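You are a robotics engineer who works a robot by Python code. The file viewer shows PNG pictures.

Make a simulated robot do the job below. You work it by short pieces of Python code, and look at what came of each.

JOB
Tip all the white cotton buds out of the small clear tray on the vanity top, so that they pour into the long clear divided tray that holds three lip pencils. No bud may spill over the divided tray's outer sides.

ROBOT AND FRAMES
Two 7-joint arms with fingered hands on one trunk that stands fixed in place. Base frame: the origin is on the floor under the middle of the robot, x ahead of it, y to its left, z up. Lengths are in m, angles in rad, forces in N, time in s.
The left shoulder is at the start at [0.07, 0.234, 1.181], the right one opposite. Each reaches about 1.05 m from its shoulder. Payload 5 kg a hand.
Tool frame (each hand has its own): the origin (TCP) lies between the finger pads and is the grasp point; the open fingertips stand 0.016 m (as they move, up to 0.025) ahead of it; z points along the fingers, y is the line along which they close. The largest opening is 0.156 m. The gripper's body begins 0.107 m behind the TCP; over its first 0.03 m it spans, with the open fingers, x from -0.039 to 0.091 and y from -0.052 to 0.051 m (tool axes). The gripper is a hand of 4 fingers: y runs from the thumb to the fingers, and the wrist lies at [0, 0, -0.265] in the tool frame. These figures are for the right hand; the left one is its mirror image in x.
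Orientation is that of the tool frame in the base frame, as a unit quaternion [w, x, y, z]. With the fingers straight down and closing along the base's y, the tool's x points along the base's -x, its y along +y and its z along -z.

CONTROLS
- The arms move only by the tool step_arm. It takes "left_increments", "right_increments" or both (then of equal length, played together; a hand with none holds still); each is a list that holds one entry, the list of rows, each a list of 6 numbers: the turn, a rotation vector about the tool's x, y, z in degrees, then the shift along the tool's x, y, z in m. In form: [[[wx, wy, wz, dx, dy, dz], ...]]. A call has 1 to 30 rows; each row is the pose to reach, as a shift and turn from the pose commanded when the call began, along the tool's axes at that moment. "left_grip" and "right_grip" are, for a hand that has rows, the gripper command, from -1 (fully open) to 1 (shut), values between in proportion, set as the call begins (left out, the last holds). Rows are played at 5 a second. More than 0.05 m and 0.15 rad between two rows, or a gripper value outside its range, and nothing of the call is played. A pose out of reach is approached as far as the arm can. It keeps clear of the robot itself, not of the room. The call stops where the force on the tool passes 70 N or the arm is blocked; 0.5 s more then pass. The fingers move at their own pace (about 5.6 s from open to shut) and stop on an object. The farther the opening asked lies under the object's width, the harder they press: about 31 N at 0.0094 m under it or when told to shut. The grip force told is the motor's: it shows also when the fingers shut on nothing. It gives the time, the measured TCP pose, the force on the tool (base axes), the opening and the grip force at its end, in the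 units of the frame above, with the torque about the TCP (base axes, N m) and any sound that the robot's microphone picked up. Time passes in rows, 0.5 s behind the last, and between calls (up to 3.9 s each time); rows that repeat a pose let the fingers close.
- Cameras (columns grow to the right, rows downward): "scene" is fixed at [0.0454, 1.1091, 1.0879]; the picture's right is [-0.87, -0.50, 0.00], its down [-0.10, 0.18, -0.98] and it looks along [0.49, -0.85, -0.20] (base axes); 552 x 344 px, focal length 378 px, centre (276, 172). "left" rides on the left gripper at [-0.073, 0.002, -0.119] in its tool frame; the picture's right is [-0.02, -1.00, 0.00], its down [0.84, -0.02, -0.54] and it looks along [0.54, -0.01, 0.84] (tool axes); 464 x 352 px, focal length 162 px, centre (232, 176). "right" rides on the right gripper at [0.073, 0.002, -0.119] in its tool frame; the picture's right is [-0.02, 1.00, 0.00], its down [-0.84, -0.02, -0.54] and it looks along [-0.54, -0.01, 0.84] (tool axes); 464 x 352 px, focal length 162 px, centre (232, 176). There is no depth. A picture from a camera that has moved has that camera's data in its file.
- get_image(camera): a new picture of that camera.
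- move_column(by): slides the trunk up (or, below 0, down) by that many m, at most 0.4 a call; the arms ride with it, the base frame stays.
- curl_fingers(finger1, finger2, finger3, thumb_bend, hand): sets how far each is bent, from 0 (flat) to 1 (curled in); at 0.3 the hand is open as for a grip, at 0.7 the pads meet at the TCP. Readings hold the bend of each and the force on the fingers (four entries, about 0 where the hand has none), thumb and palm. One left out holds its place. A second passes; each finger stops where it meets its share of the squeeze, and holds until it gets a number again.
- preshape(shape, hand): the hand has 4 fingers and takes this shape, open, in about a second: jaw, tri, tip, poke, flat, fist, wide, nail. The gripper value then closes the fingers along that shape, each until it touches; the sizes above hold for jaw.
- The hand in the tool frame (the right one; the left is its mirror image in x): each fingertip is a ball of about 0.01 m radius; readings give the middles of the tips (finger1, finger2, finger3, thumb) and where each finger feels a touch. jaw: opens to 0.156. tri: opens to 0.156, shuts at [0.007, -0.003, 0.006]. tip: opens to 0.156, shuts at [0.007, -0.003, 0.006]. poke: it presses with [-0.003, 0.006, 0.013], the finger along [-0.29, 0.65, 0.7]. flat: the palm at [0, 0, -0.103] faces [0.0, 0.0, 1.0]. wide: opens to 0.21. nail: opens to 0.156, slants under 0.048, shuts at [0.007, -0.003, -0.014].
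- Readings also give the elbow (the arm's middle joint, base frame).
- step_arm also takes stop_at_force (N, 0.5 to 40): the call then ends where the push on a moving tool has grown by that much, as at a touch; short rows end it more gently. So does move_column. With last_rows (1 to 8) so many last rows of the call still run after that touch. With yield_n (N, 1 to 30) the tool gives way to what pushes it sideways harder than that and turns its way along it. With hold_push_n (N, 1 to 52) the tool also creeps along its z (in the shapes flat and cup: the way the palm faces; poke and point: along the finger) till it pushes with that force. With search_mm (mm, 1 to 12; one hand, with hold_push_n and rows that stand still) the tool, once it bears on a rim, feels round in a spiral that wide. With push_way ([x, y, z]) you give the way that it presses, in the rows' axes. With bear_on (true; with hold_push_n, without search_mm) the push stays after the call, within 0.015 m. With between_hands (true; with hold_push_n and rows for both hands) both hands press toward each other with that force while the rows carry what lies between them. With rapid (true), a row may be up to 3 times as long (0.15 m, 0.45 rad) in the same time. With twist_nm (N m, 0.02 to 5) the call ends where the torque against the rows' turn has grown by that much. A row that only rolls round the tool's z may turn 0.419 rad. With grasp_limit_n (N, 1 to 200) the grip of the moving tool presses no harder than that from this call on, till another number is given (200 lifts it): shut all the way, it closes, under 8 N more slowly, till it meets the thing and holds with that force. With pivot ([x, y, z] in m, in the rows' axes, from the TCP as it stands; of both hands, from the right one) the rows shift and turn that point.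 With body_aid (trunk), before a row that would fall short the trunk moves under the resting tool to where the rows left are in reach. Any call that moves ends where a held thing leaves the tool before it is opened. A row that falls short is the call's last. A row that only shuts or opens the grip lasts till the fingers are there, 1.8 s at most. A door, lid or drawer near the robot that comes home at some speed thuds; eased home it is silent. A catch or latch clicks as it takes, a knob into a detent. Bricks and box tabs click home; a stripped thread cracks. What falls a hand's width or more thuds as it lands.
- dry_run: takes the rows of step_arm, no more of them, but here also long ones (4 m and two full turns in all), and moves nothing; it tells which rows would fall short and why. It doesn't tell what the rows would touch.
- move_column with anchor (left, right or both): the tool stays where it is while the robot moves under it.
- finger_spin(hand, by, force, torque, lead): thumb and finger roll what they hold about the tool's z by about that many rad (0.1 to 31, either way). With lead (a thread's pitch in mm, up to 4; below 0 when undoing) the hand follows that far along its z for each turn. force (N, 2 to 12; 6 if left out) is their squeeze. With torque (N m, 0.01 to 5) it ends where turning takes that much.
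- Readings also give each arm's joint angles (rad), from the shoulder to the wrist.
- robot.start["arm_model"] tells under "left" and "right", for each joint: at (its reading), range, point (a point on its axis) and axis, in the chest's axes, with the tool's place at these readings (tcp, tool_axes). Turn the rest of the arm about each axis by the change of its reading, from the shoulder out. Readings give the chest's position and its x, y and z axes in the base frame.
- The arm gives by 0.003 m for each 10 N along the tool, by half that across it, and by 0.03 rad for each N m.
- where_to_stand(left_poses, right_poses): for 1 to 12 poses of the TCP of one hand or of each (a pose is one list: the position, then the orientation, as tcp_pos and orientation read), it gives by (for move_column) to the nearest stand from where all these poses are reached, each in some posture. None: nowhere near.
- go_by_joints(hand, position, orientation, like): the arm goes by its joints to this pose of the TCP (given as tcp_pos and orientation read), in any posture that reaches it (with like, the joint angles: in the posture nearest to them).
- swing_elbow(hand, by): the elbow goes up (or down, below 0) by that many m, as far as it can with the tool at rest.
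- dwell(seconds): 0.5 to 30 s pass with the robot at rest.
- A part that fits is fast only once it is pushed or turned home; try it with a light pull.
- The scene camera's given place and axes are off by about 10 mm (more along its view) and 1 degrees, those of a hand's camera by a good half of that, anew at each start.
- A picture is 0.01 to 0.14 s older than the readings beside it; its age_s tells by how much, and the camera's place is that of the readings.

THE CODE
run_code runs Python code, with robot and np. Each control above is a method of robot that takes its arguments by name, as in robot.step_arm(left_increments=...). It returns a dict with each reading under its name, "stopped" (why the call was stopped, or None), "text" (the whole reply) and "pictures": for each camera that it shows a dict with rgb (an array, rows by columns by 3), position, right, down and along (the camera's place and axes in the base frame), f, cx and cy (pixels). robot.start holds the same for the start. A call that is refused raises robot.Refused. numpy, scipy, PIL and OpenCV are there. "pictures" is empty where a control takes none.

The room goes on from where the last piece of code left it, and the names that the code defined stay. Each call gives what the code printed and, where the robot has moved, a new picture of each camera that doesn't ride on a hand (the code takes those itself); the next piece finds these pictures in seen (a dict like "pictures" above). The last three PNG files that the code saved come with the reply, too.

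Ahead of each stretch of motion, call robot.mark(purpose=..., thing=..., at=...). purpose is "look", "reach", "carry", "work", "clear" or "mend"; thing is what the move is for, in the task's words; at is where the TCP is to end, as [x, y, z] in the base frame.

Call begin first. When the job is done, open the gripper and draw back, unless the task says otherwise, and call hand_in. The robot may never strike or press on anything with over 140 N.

Request:
begin()

```text
The code runs in /workdir/runs/start0.
time: 0.0
left_tcp_pos: [0.389, 0.5592, 1.1306]
left_orientation: [-0.001, 0.001, 1.0, -0.001]
left_force: [-0.3, -0.4, 0.4]
left_wrist_torque: [-0.03, 0.0, 0.0]
left_finger_gap: 0.1558
left_gripper_force: 0.1
left_shape: jaw
left_bend: [0.3, 0.3, 0.3, 0.3]
left_finger forces: [0.0, 0.0, 0.0, 0.1, 0.0, 0.0]
left_fingertips: [[-0.0217, 0.088, 0.0061], [0.0221, 0.0886, 0.0064], [0.0224, -0.0881, 0.006], [-0.0217, -0.0879, 0.0059]]
left_joint angles: [0.721, 2.227, -0.471, 2.07, 2.159, -1.63, 1.707]
left_elbow: [-0.0438, 0.5194, 1.3516]
right_tcp_pos: [0.6113, 0.087, 1.0608]
right_orientation: [0.0, 0.0, 1.0, 0.0]
right_force: [0.1, 0.4, 0.7]
right_wrist_torque: [0.02, 0.0, -0.01]
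right_finger_gap: 0.1557
right_gripper_force: 0.0
right_shape: jaw
right_bend: [0.3, 0.3, 0.3, 0.3]
right_finger forces: [0.0, 0.0, 0.0, 0.0, 0.0, 0.0]
right_fingertips: [[0.0221, 0.0869, 0.0065], [-0.0216, 0.0865, 0.0061], [-0.0218, -0.087, 0.0068], [0.0219, -0.0868, 0.0059]]
right_joint angles: [1.442, 0.162, -1.105, 1.553, 1.422, -2.011, -0.244]
right_elbow: [0.4213, -0.263, 1.1513]
trunk travel left (down, up): [-0.566, 0.374]
chest position: [0.0002, -0.0004, 1.18]
chest axes: [[1.0, 0.0004, -0.0001], [-0.0004, 1.0, -0.0002], [0.0001, 0.0002, 1.0]]
at 0 s; pictures: scene
```

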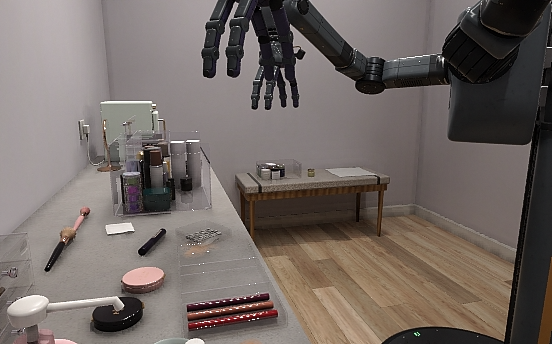

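```python
from PIL import Image
import cv2, json
def save(p,name,scale=2):
    im=Image.fromarray(p['rgb']); im=im.resize((im.width*scale,im.height*scale),Image.LANCZOS); im.save(name)
P={}
for c in ['scene','left','right']:
    r=robot.get_image(camera=c); P[c]=r['pictures'][c]
    print(c,{k:(np.round(v,4).tolist() if k!='rgb' else v.shape) for k,v in P[c].items()})
    save(P[c],c+'.png',3)
print(robot.start.keys())
print(robot.start['arm_model'])
```

```text
scene {'position': [0.0454, 1.1091, 1.0879], 'right': [-0.8674, -0.4976, 0.0], 'down': [-0.1005, 0.1752, -0.9794], 'along': [0.4874, -0.8495, -0.202], 'f': 377.9, 'cx': 276.0, 'cy': 172.0, 'age_s': 0.086, 'rgb': (344, 552, 3)}
left {'position': [0.46, 0.5595, 1.2504], 'right': [0.0262, -0.9997, 0.0003], 'down': [-0.8393, -0.0218, 0.5432], 'along': [-0.543, -0.0145, -0.8396], 'f': 161.9, 'cx': 232.0, 'cy': 176.0, 'age_s': 0.102, 'rgb': (352, 464, 3)}
right {'position': [0.5365, 0.0908, 1.1786], 'right': [0.0243, 0.9997, 0.0017], 'down': [0.8395, -0.0214, 0.5429], 'along': [0.5427, -0.0118, -0.8398], 'f': 161.9, 'cx': 232.0, 'cy': 176.0, 'age_s': 0.093, 'rgb': (352, 464, 3)}
dict_keys(['stopped', 'text', 'time', 'left_tcp_pos', 'left_orientation', 'left_force', 'left_wrist_torque', 'left_finger_gap', 'left_gripper_force', 'left_shape', 'left_bend', 'left_finger forces', 'left_fingertips', 'left_joint angles', 'left_elbow', 'right_tcp_pos', 'right_orientation', 'right_force', 'right_wrist_torque', 'right_finger_gap', 'right_gripper_force', 'right_shape', 'right_bend', 'right_finger forces', 'right_fingertips', 'right_joint angles', 'right_elbow', 'trunk travel left (down, up)', 'chest position', 'chest axes', 'pictures', 'arm_model'])
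{'left': {'at': [0.72012, 2.22687, -0.47211, 2.06944, 2.15915, -1.62961, 1.70711], 'range': [[-1.15192, 2.96706], [-0.40143, 2.56563], [-2.56563, 2.56563], [0.03491, 2.51327], [-2.86234, 2.86234], [-2.00713, 2.00713], [-3.00197, 3.00197]], 'point': [[0.0699, 0.1567, 0.0001], [0.0699, 0.2333, 0.0001], [0.0274, 0.3168, 0.0485], [-0.0417, 0.5208, 0.1717], [0.0946, 0.5297, 0.1979], [0.3881, 0.5581, 0.2148], [0.3881, 0.5581, 0.1598]], 'axis': [[0.0, -1.0, -0.0002], [0.7517, -0.0002, 0.6595], [0.4024, -0.7923, -0.4587], [0.1236, 0.5435, -0.8302], [-0.9891, 0.1353, -0.0587], [-0.1355, -0.9908, -0.0003], [0.0, -0.0003, 1.0]], 'slides': [False, False, False, False, False, False, False], 'tcp': [0.3881, 0.5581, -0.0498], 'tool_axes': [[-1.0, -0.0003, 0.0], [-0.0003, 1.0, 0.0003], [0.0, 0.0003, -1.0]]}, 'right': {'at': [1.44199, 0.16249, -1.10427, 1.55334, 1.42192, -2.0101, -0.24365], 'range': [[-1.15192, 2.96706], [-0.40143, 2.56563], [-2.56563, 2.56563], [0.03491, 2.51327], [-2.86234, 2.86234], [-2.00713, 2.00713], [-3.00197, 3.00197]], 'point': [[0.0699, -0.1573, 0.0001], [0.0699, -0.2339, 0.0], [0.173, -0.2509, -0.0133], [0.4204, -0.2618, -0.0304], [0.4819, -0.1488, 0.0227], [0.6104, 0.0872, 0.145], [0.6104, 0.0873, 0.09]], 'axis': [[0.0, -1.0, -0.0002], [-0.1283, 0.0002, -0.9917], [0.9787, -0.1617, -0.1266], [0.0424, -0.4441, 0.895], [0.2181, 0.8783, 0.4255], [0.9705, -0.2411, 0.0002], [0.0002, 0.0002, -1.0]], 'slides': [False, False, False, False, False, False, False], 'tcp': [0.6104, 0.0873, -0.1196], 'tool_axes': [[-1.0, -0.0002, -0.0002], [-0.0002, 1.0, 0.0002], [0.0002, 0.0002, -1.0]]}}
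at 0 s; pictures: scene.png, left.png, right.png
```

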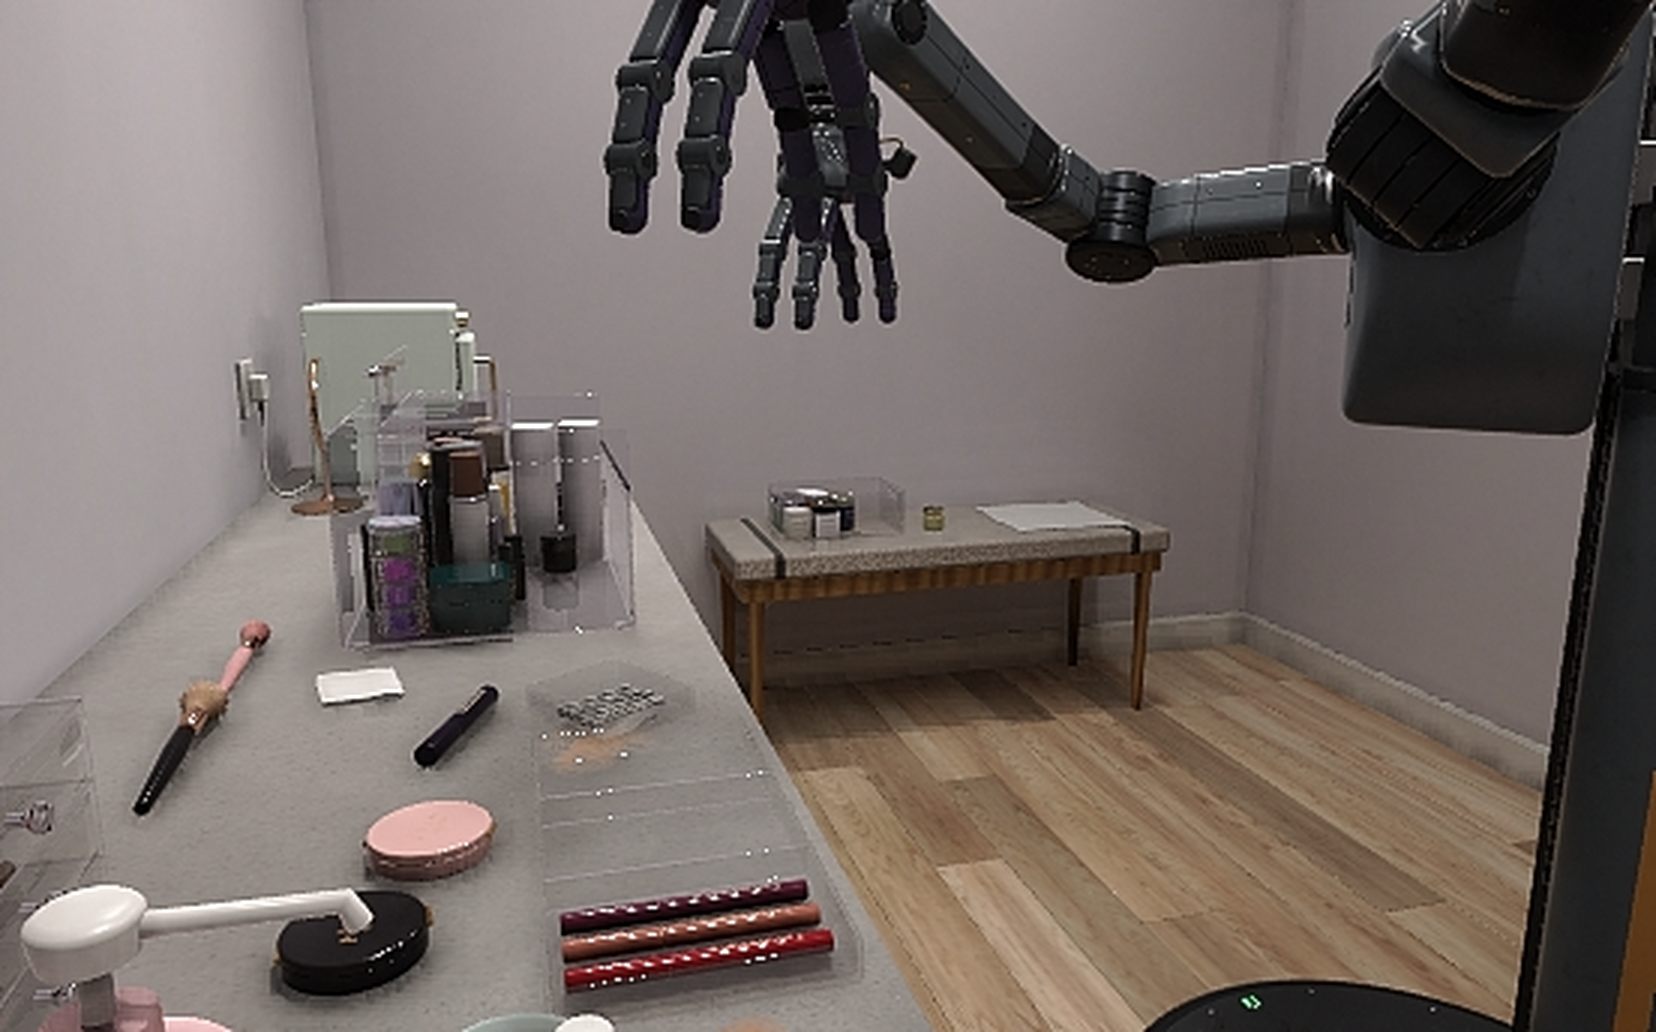

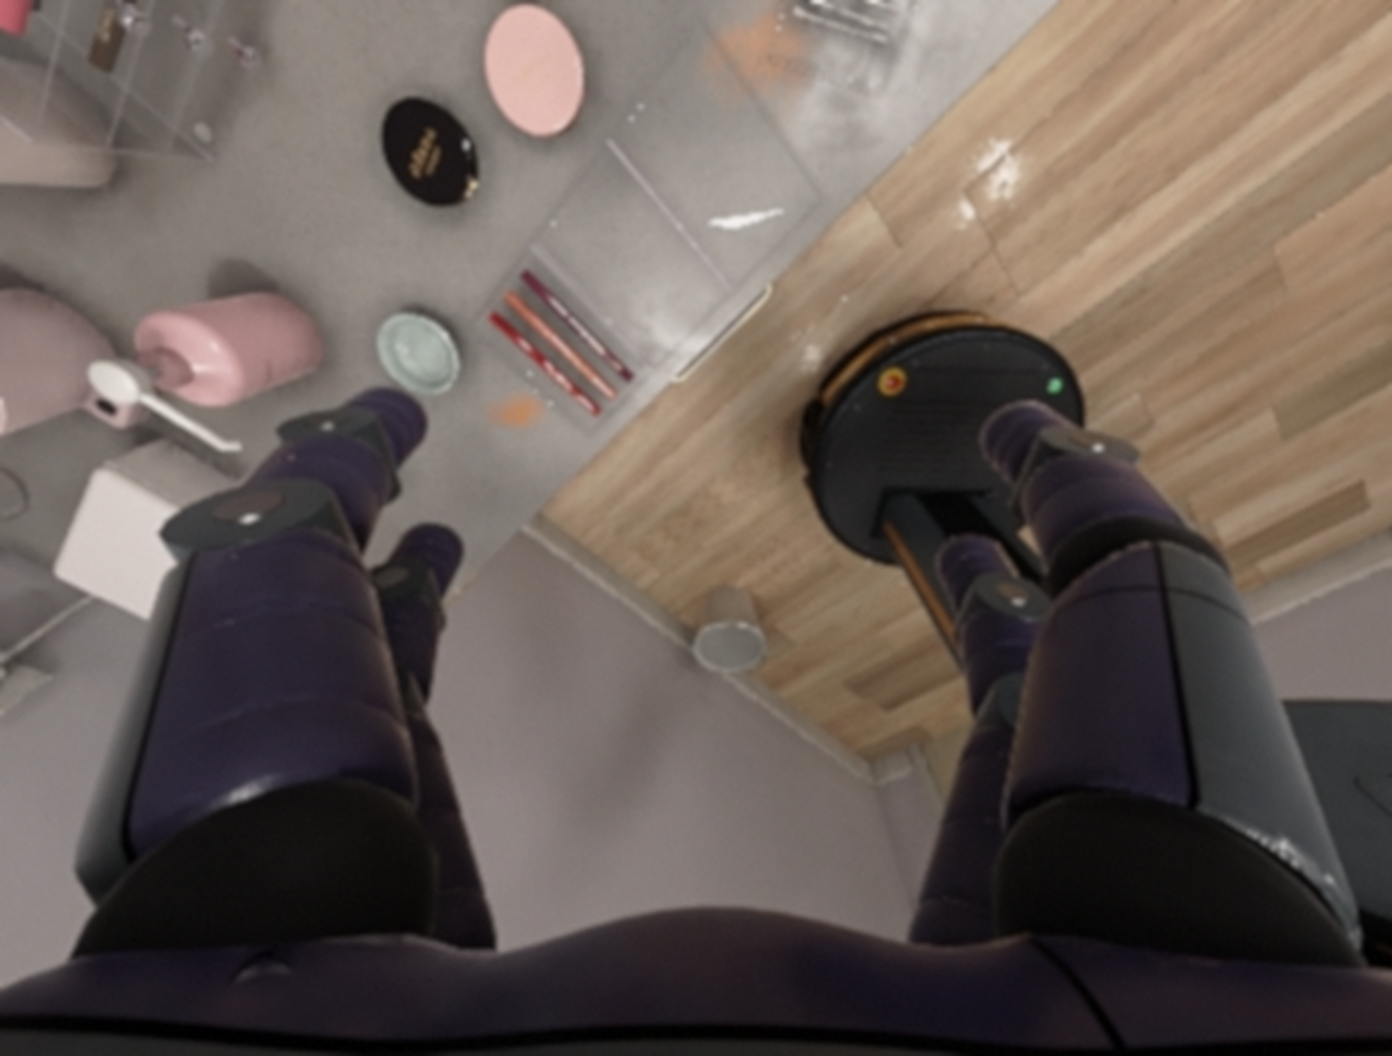

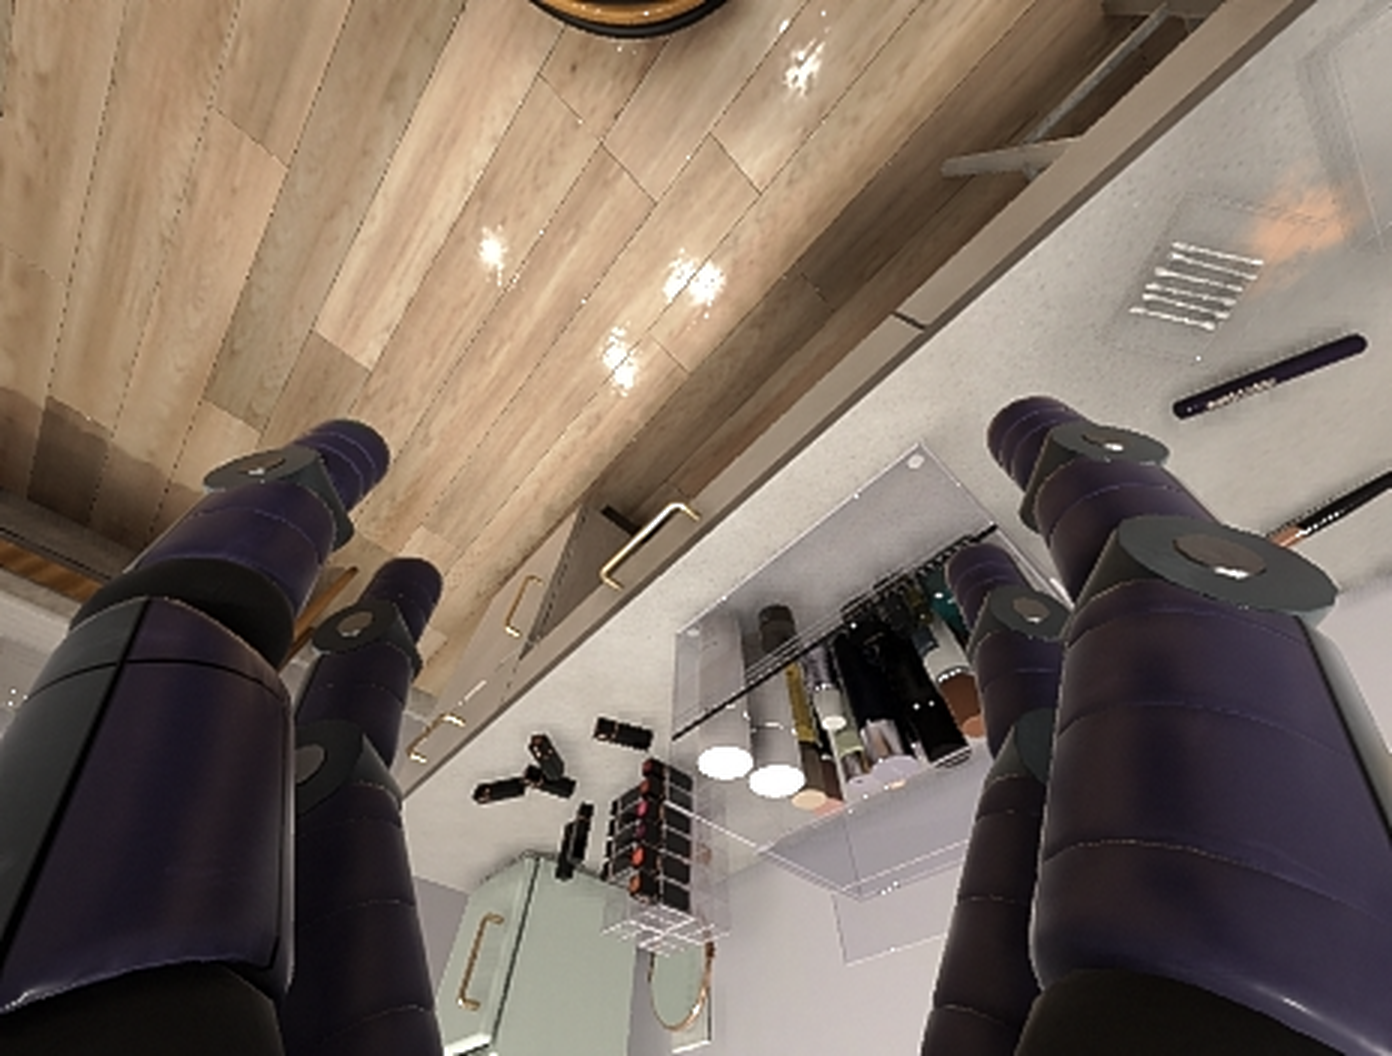

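```python
def avg(c,n=6):
    ims=[]
    for i in range(n):
        p=robot.get_image(camera=c)['pictures'][c]; ims.append(p['rgb'].astype(np.float32))
    p=dict(p); print('noise',np.std(ims,axis=0).mean()); p['f32']=np.mean(ims,axis=0); p['rgb']=np.clip(p['f32']+.5,0,255).astype(np.uint8)
    return p
from PIL import ImageDraw
def crop(p,box,name,s=8,stretch=True,grid=10,pts=None,lines=None,lo=None,hi=None):
    x0,y0,x1,y1=box
    a=p.get('f32',p['rgb'].astype(np.float32))[y0:y1,x0:x1]
    a=cv2.resize(a,None,fx=s,fy=s,interpolation=cv2.INTER_CUBIC)
    if stretch:
        l,h=np.percentile(a,[4,99]); l=l if lo is None else lo; h=h if hi is None else hi
        a=(a-l)/(h-l)*255
    im=Image.fromarray(np.clip(a,0,255).astype(np.uint8)); d=ImageDraw.Draw(im)
    for x in range((x0//grid+1)*grid,x1,grid):
        X=(x-x0)*s; d.line([X,0,X,8],fill=(255,255,0)); d.text((X+2,8),str(x),fill=(255,255,0))
    for y in range((y0//grid+1)*grid,y1,grid):
        Y=(y-y0)*s; d.line([0,Y,8,Y],fill=(255,255,0)); d.text((10,Y-4),str(y),fill=(255,255,0))
    T=lambda q:((q[0]-x0)*s,(q[1]-y0)*s)
    if pts is not None:
        for q in pts:
            X,Y=T(proj(p,q)); d.ellipse([X-3,Y-3,X+3,Y+3],outline=(255,0,0))
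    if lines is not None:
        for a_,b_ in lines:
            d.line([*T(proj(p,a_)),*T(proj(p,b_))],fill=(0,255,0))
    im.save(name)
def ray(p,u,v):
    d=np.array(p['along'])+(u-p['cx'])/p['f']*np.array(p['right'])+(v-p['cy'])/p['f']*np.array(p['down'])
    return np.array(p['position']),d/np.linalg.norm(d)
def onz(p,u,v,z):
    o,d=ray(p,u,v); return o+d*(z-o[2])/d[2]
def proj(p,X):
    d=np.array(X)-np.array(p['position']); w=d@np.array(p['along'])
    return np.array([p['cx']+p['f']*(d@np.array(p['right']))/w,p['cy']+p['f']*(d@np.array(p['down']))/w])
def tri(obs):
    A=np.zeros((3,3));b=np.zeros(3)
    for p,u,v in obs:
        o,d=ray(p,u,v); M=np.eye(3)-np.outer(d,d); A+=M; b+=M@o
    X=np.linalg.solve(A,b)
    return X,[np.round(proj(p,X)-[u,v],1).tolist() for p,u,v in obs]
for c in P: P[c]=avg(c)
P0=dict(P)
crop(P['scene'],(160,205,300,344),'a.png',8,lo=70,hi=190)
crop(P['right'],(350,0,464,150),'b.png',8,lo=110,hi=230)
crop(P['left'],(150,0,320,150),'c.png',7,lo=90,hi=210)
print(robot.get_image(camera='scene')['text'])
```

```text
noise 0.67734134
noise 3.588517
noise 6.3123126
taken
at 0 s; pictures: a.png, b.png, c.png
```

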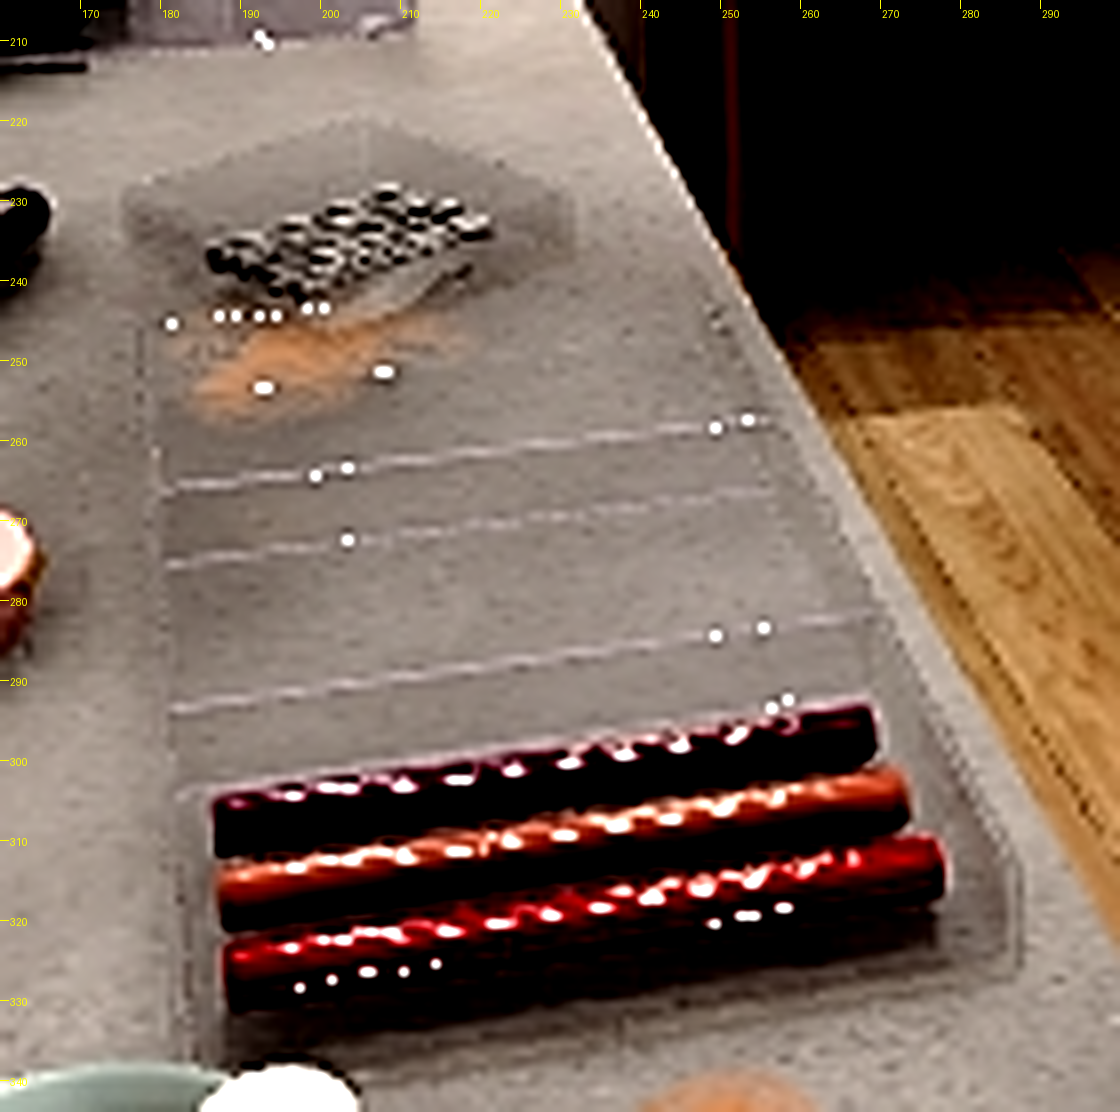

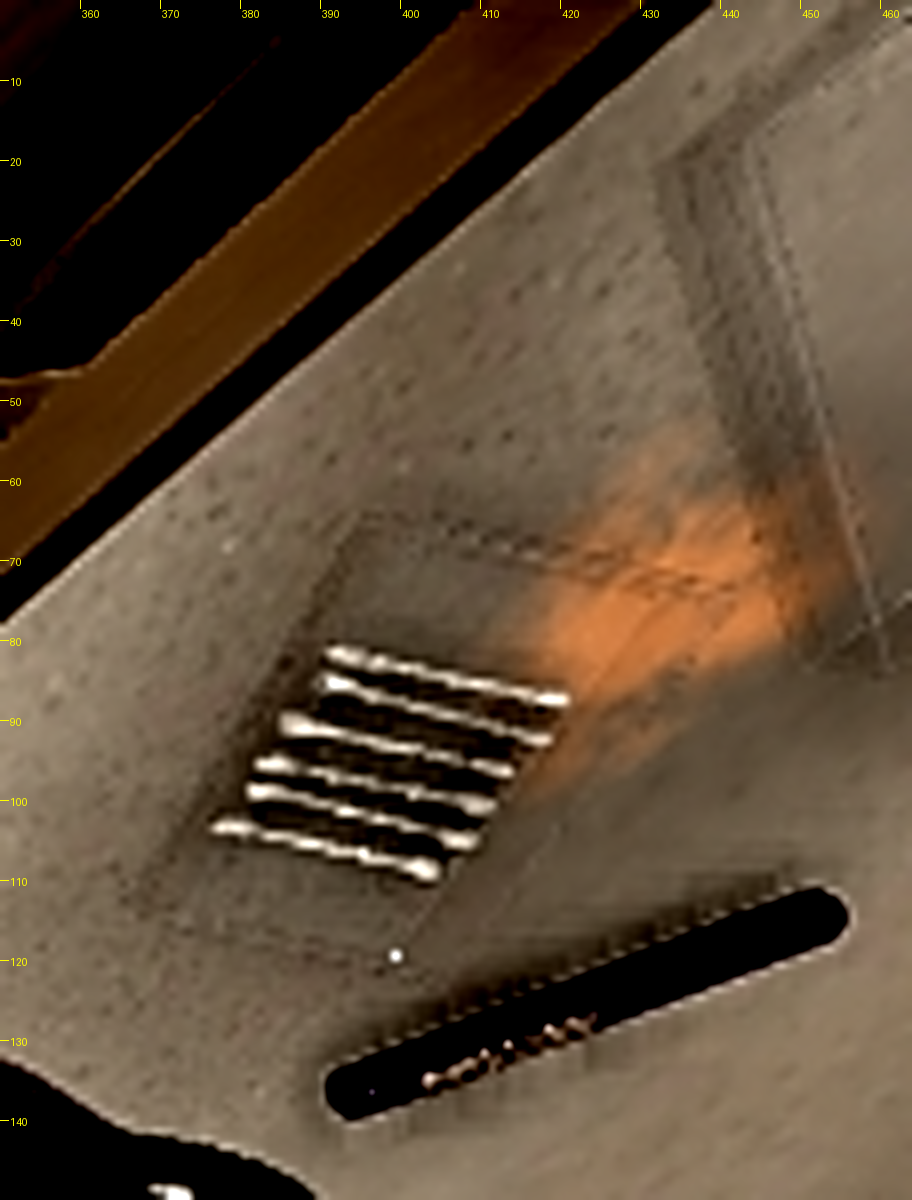

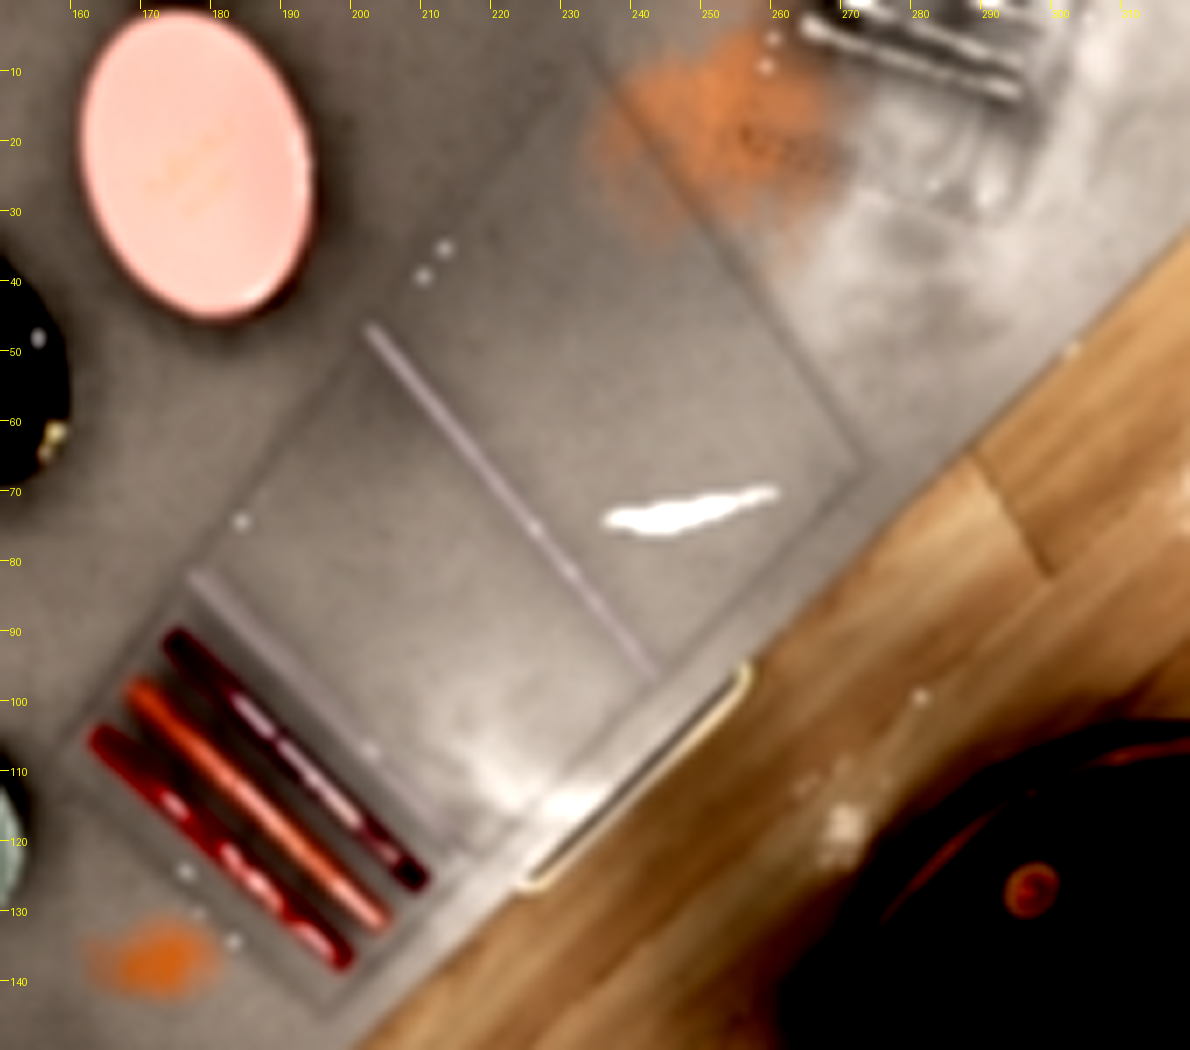

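```python
S,L,R=P0['scene'],P0['left'],P0['right']
for n,o in {'dl':[(S,186.5,308),(L,174,91)],'dr':[(S,269.5,297),(L,210.5,126.5)],'rl':[(S,188,327),(L,163,104)],'rr':[(S,278,314),(L,199.5,138)],'pink':[(S,143.5,276),(L,178,23)],
 'b1':[(R,391,81.5),(L,296,13.5)],'b2':[(R,421,87.5),(L,264.5,3.5)],'b1s':[(R,391,81.5),(L,296,13.5),(S,221,233)],'b2s':[(R,421,87.5),(L,264.5,3.5),(S,197,241)],'pen1':[(R,391,137),(S,165,231)],'pen2':[(R,456,114),(S,140,253)]}.items():
    X,e=tri(o); print(n,np.round(X,4),e)
def ortho(p,z,xr,yr,name,res=0.0005,lo=None,hi=None,lines=None):
    # up = +x, left = +y
    xs=np.arange(xr[1],xr[0],-res); ys=np.arange(yr[1],yr[0],-res)
    X,Y=np.meshgrid(xs,ys,indexing='ij'); D=np.stack([X,Y,np.full_like(X,z)],-1)-np.array(p['position'])
    w=D@np.array(p['along']); u=p['cx']+p['f']*(D@np.array(p['right']))/w-.5; v=p['cy']+p['f']*(D@np.array(p['down']))/w-.5
    a=cv2.remap(p.get('f32',p['rgb'].astype(np.float32)),u.astype(np.float32),v.astype(np.float32),cv2.INTER_CUBIC)
    if lo is not None: a=(a-lo)/(hi-lo)*255
    im=Image.fromarray(np.clip(a,0,255).astype(np.uint8)); d=ImageDraw.Draw(im)
    st=0.05 if res>=0.0004 else 0.02
    for x in np.arange(np.ceil(xr[0]/st)*st,xr[1],st):
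        d.text((2,(xr[1]-x)/res),'%.2f'%x,fill=(255,255,0))
        for y in np.arange(np.ceil(yr[0]/st)*st,yr[1],st):
            U,V=(yr[1]-y)/res,(xr[1]-x)/res; d.line([U-3,V,U+3,V],fill=(0,255,255)); d.line([U,V-3,U,V+3],fill=(0,255,255)); d.text((U,2),'%.2f'%y,fill=(255,255,0))
    if lines:
        for a_,b_ in lines: d.line([(yr[1]-a_[1])/res,(xr[1]-a_[0])/res,(yr[1]-b_[1])/res,(xr[1]-b_[0])/res],fill=(0,255,0))
    im.save(name)
```

```text
dl [0.4182 0.7178 0.7668] [[5.5, 0.1], [-2.6, -2.7]]
dr [0.3271 0.624  0.7663] [[4.7, -1.0], [-1.6, -2.3]]
rl [0.3843 0.753  0.7663] [[5.2, 0.0], [-2.2, -2.1]]
rr [0.2911 0.6595 0.7666] [[5.1, -1.1], [-1.6, -2.2]]
pink [0.5512 0.6852 0.7704] [[4.2, 0.7], [-2.8, -3.5]]
b1 [0.5637 0.4283 0.7822] [[-0.1, 0.5], [-0.1, 0.7]]
b2 [0.5763 0.4964 0.7846] [[-0.1, 0.4], [-0.0, 0.6]]
b1s [0.5691 0.4352 0.7707] [[-2.4, 2.9], [-4.5, -1.3], [4.6, -1.7]]
b2s [0.5818 0.5049 0.7722] [[-3.1, 2.6], [-4.8, -1.3], [4.8, -1.6]]
pen1 [0.6924 0.5048 0.7696] [[0.5, 0.7], [0.8, 0.6]]
pen2 [0.6364 0.6271 0.7736] [[0.4, 0.5], [0.5, 0.4]]
at 0 s; pictures: none, as the robot has not moved
```

```python
from scipy.spatial.transform import Rotation as Rot
def Rq(q): return Rot.from_quat([q[1],q[2],q[3],q[0]]).as_matrix()
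def qR(M):
    q=Rot.from_matrix(M).as_quat(); return [q[3],q[0],q[1],q[2]]
def tips(r,h): return np.array(r[h+'_tcp_pos'])+np.array(r[h+'_fingertips'])@Rq(r[h+'_orientation']).T
st=robot.start
tl,tr=tips(st,'left'),tips(st,'right')
print([np.round(proj(S,t),1) for t in list(tl)+list(tr)])
crop(S,(190,40,310,120),'a.png',10,pts=list(tl)+list(tr),lo=0,hi=180)
crop(L,(90,115,380,215),'b.png',5,pts=tl,lo=0,hi=140)
crop(R,(80,115,380,215),'c.png',5,pts=tr,lo=0,hi=160)
print([np.round(proj(L,t),1) for t in tl],[np.round(proj(R,t),1) for t in tr])
```

```text
[array([217.5,  69.1]), array([241.5,  68.3]), array([297.3,  73.4]), array([276.4,  74.1]), array([273.8, 106.2]), array([260.7, 105.8]), array([288.9, 104.7]), array([300.9, 104.6])]
[array([122.3, 140. ]), array([137.3, 183.8]), array([320.2, 188.6]), array([337.3, 146. ])] [array([335.2, 145.3]), array([320.4, 188.4]), array([141.3, 191.8]), array([123.6, 150.8])]
at 0 s; pictures: a.png, b.png, c.png
```

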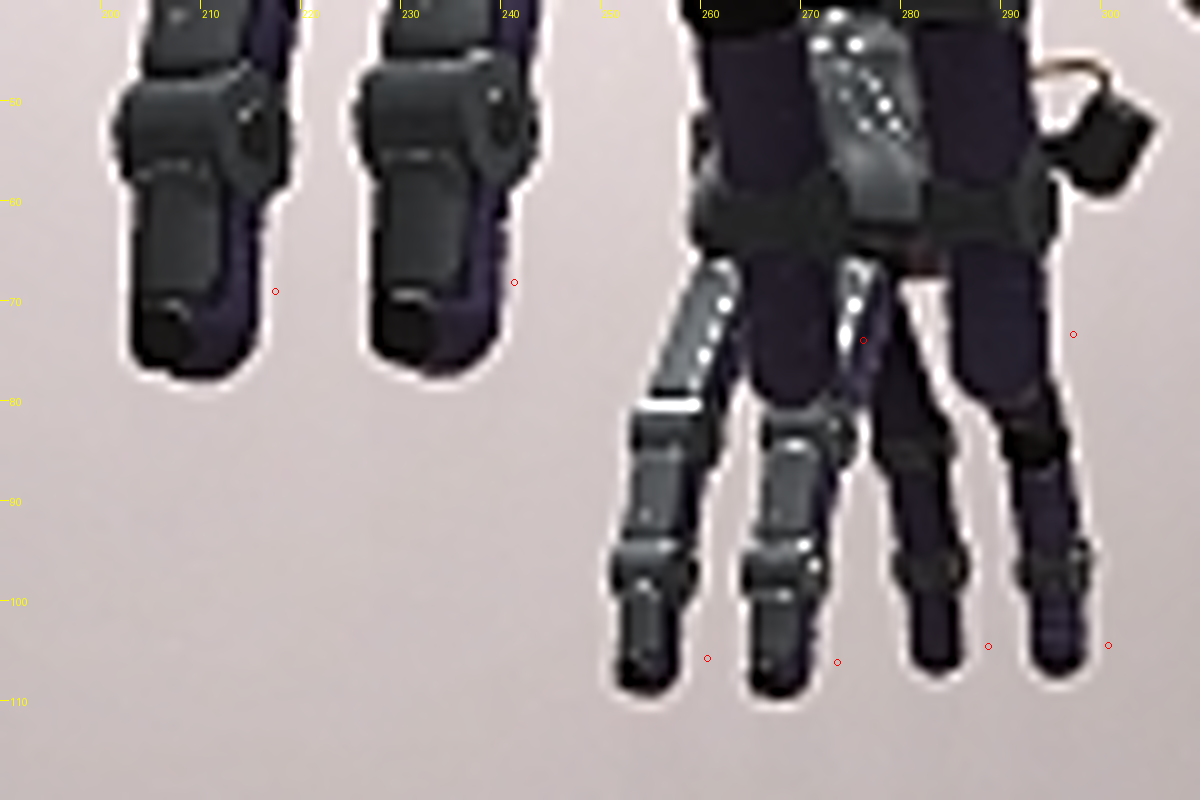

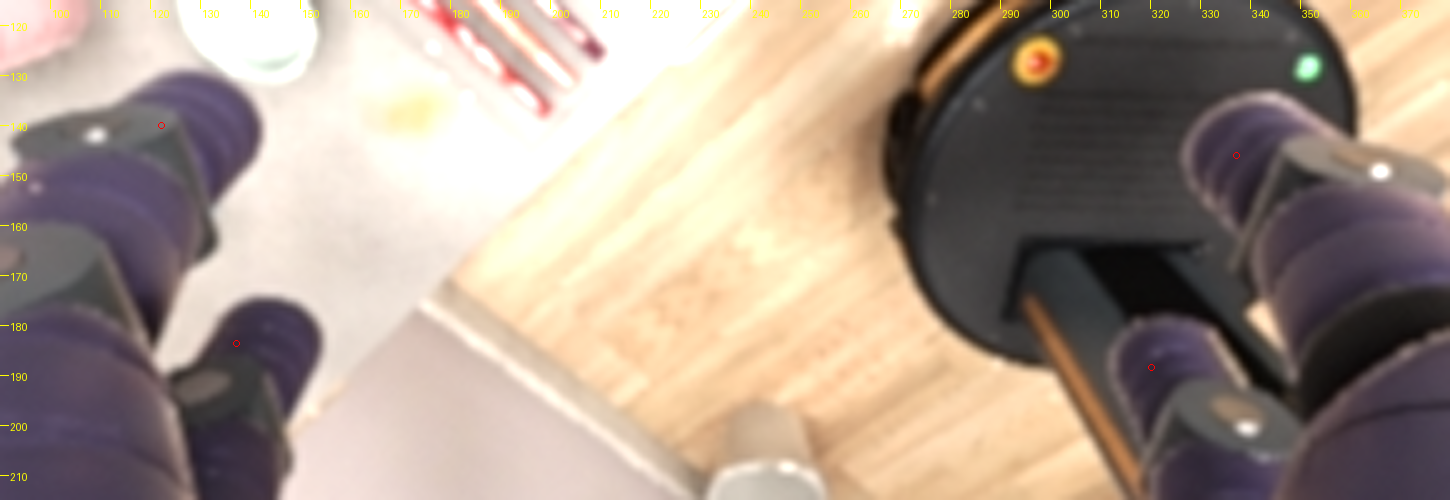

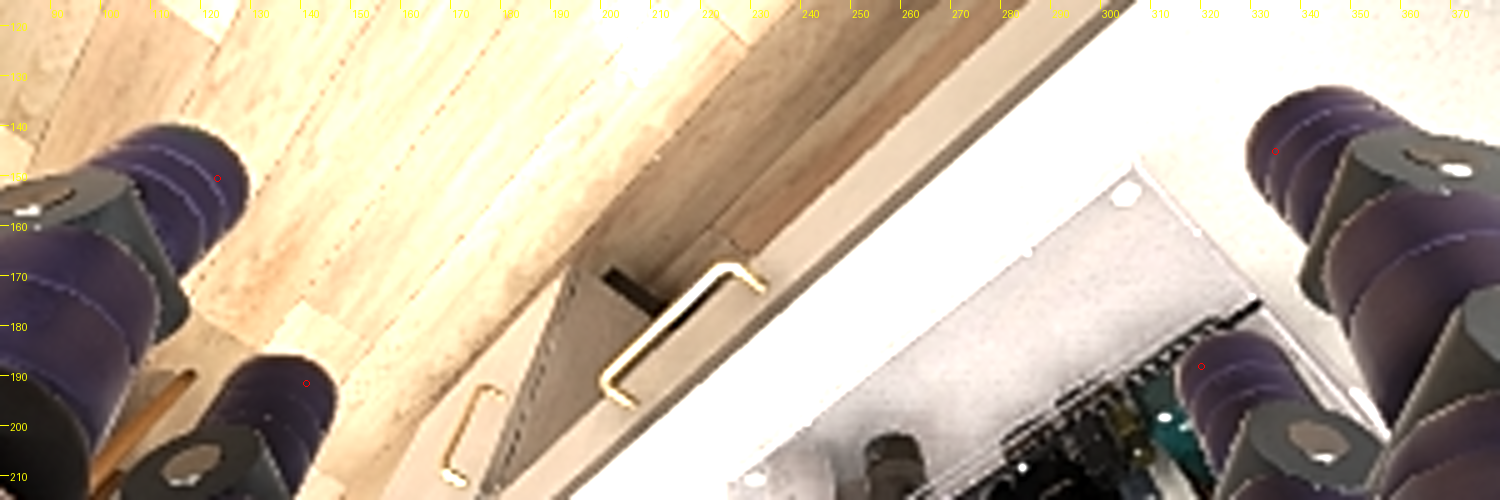

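```python
from scipy.optimize import least_squares
def corr(p,c):
    M=np.array([p['right'],p['down'],p['along']]).T
    M2=M@Rot.from_rotvec(c[:3]).as_matrix()
    q=dict(p); q['position']=np.array(p['position'])+M@c[3:]; q['right'],q['down'],q['along']=M2.T
    return q
for c in P0: P0[c]['cam']=c
known=[(S,t,uv,0.7) for t,uv in zip(list(tl)+list(tr),[(209.8,71.3),(233.8,71),(290.2,75.2),(269.4,75.8),(267.8,106.6),(254.6,106.3),(283.6,104.5),(295.7,104.7)])]
known+=[(L,t,uv,1.2) for t,uv in zip(tl,[(127.7,141.3),(142.6,184.6),(323.5,188.1),(341,145.4)])]
known+=[(R,t,uv,1.2) for t,uv in zip(tr,[(344,144.8),(327,191.8),(135.2,196.3),(114.7,152.6)])]
# name: obs, height over the top (or None)
feats={'dl':([(S,186.5,308),(L,174,91)],.008),'dr':([(S,269.5,297),(L,210.5,126.5)],.008),'rl':([(S,188,327),(L,163,104)],.008),'rr':([(S,278,314),(L,199.5,138)],.008),'pink':([(S,143.5,276),(L,177.8,24)],None),
 'b1s':([(R,391,81.5),(L,296,13.5),(S,221,233)],.005),'b2s':([(R,421,87.5),(L,264.5,3.5),(S,197,241)],.005),'pen1':([(R,391,137),(S,164,231)],.008),'pen2':([(R,455,114),(S,141,252)],.008)}
# points on the vanity's front edge
edge=[(S,232.5,205),(S,257,247),(S,280,288),(S,300,324),(L,320,34),(L,288,64.5),(L,201,149),(R,439,0),(R,350,78),(R,193,215)]
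ci={'scene':0,'left':1,'right':2}
def solve():
    names=list(feats)
    def res(x):
        C=x[:18].reshape(3,6); z=x[18]; th,dd=x[19:21]; X=x[21:].reshape(-1,3); r=[]
        cp=lambda p:corr(p,C[ci[p['cam']]])
        r+=list(C[0]/[.012,.012,.012,.007,.007,.012])+list(C[1]/[.007,.007,.007,.004,.004,.006])+list(C[2]/[.007,.007,.007,.004,.004,.006])
        for p,t,uv,s in known: r+=list((proj(cp(p),t)-uv)/s)
        for n,Xi in zip(names,X):
            for p,u,v in feats[n][0]: r+=list((proj(cp(p),Xi)-[u,v])/0.8)
            if feats[n][1] is not None: r.append((Xi[2]-z-feats[n][1])/.002)
        for p,u,v in edge:
            q=onz(cp(p),u,v,z); r.append((q[0]*np.cos(th)+q[1]*np.sin(th)-dd)/.002)
        return np.array(r)
    x0=np.r_[np.zeros(18),.76,.75,.6,np.concatenate([tri(feats[n][0])[0] for n in names])]
    s=least_squares(res,x0,x_scale=.01,loss='soft_l1'); x=s.x
    sd=np.sqrt(np.diag(np.linalg.inv(s.jac.T@s.jac)))
    print('cost',s.cost,len(s.fun),'z',x[18],sd[18],'edge',x[19:21]); print(np.round(x[:18].reshape(3,6),4))
    for n,Xi in zip(names,x[21:].reshape(-1,3)): print(n,np.round(Xi,4))
    print(np.round(s.fun,1))
    return x[:18].reshape(3,6),x[18]
C,ZT=solve()
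Sc,Lc,Rc=[corr(p,C[ci[p['cam']]]) for p in (S,L,R)]
ortho(Sc,ZT,(.25,.8),(.3,.85),'a.png',lo=70,hi=190)
ortho(Lc,ZT,(.25,.8),(.3,.85),'b.png',lo=80,hi=210)
ortho(Rc,ZT,(.25,.8),(.3,.85),'c.png',lo=100,hi=210)
```

```text
cost 7.309394981306136 108 z 0.7621356654859088 0.0026479824935635252 edge [0.78189119 0.63921012]
[[-0.0046  0.0104 -0.0016  0.0058 -0.0065 -0.0004]
 [ 0.0006 -0.0031  0.0005 -0.0033 -0.0001 -0.0012]
 [ 0.0014 -0.0095  0.0035  0.0016 -0.0023  0.0105]]
dl [0.4143 0.716  0.7708]
dr [0.3217 0.624  0.7698]
rl [0.3805 0.7509 0.7705]
rr [0.2861 0.6595 0.77  ]
pink [0.5442 0.6835 0.7765]
b1s [0.5688 0.4288 0.7673]
b2s [0.5822 0.4985 0.7681]
pen1 [0.6925 0.4888 0.7689]
pen2 [0.6392 0.606  0.771 ]
[-0.4  0.9 -0.1  0.8 -0.9 -0.   0.1 -0.4  0.1 -0.8 -0.  -0.2  0.2 -1.4
  0.5  0.4 -0.6  1.7 -0.1  0.2 -0.3 -0.2  0.3  0.1  0.2 -0.2  0.1  0.2
  0.4 -0.1 -0.4  0.6 -0.6  0.2  0.3 -0.5 -0.4 -0.5  0.1  0.5  0.1  0.8
  0.1  0.4  0.1 -0.   0.  -0.4 -0.1 -0.1  0.3  0.2 -0.2 -0.4  0.4 -0.1
 -0.1  0.   0.2 -0.2 -0.2  0.1  0.3  0.1  0.2 -0.  -0.   0.   0.1 -0.
 -0.1 -0.   0.1  0.1 -0.2 -0.1 -0.3  0.  -0.1 -0.3  0.1 -0.2 -0.1 -0.1
 -0.  -0.   0.2  0.5  0.2  0.1  0.1 -0.4 -0.6 -0.3 -0.4 -0.3  0.   0.5
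  0.8 -0.1  0.2  0.5 -0.8 -0.2  0.2 -0.5 -0.2  0.1]
at 0 s; pictures: a.png, b.png, c.png
```

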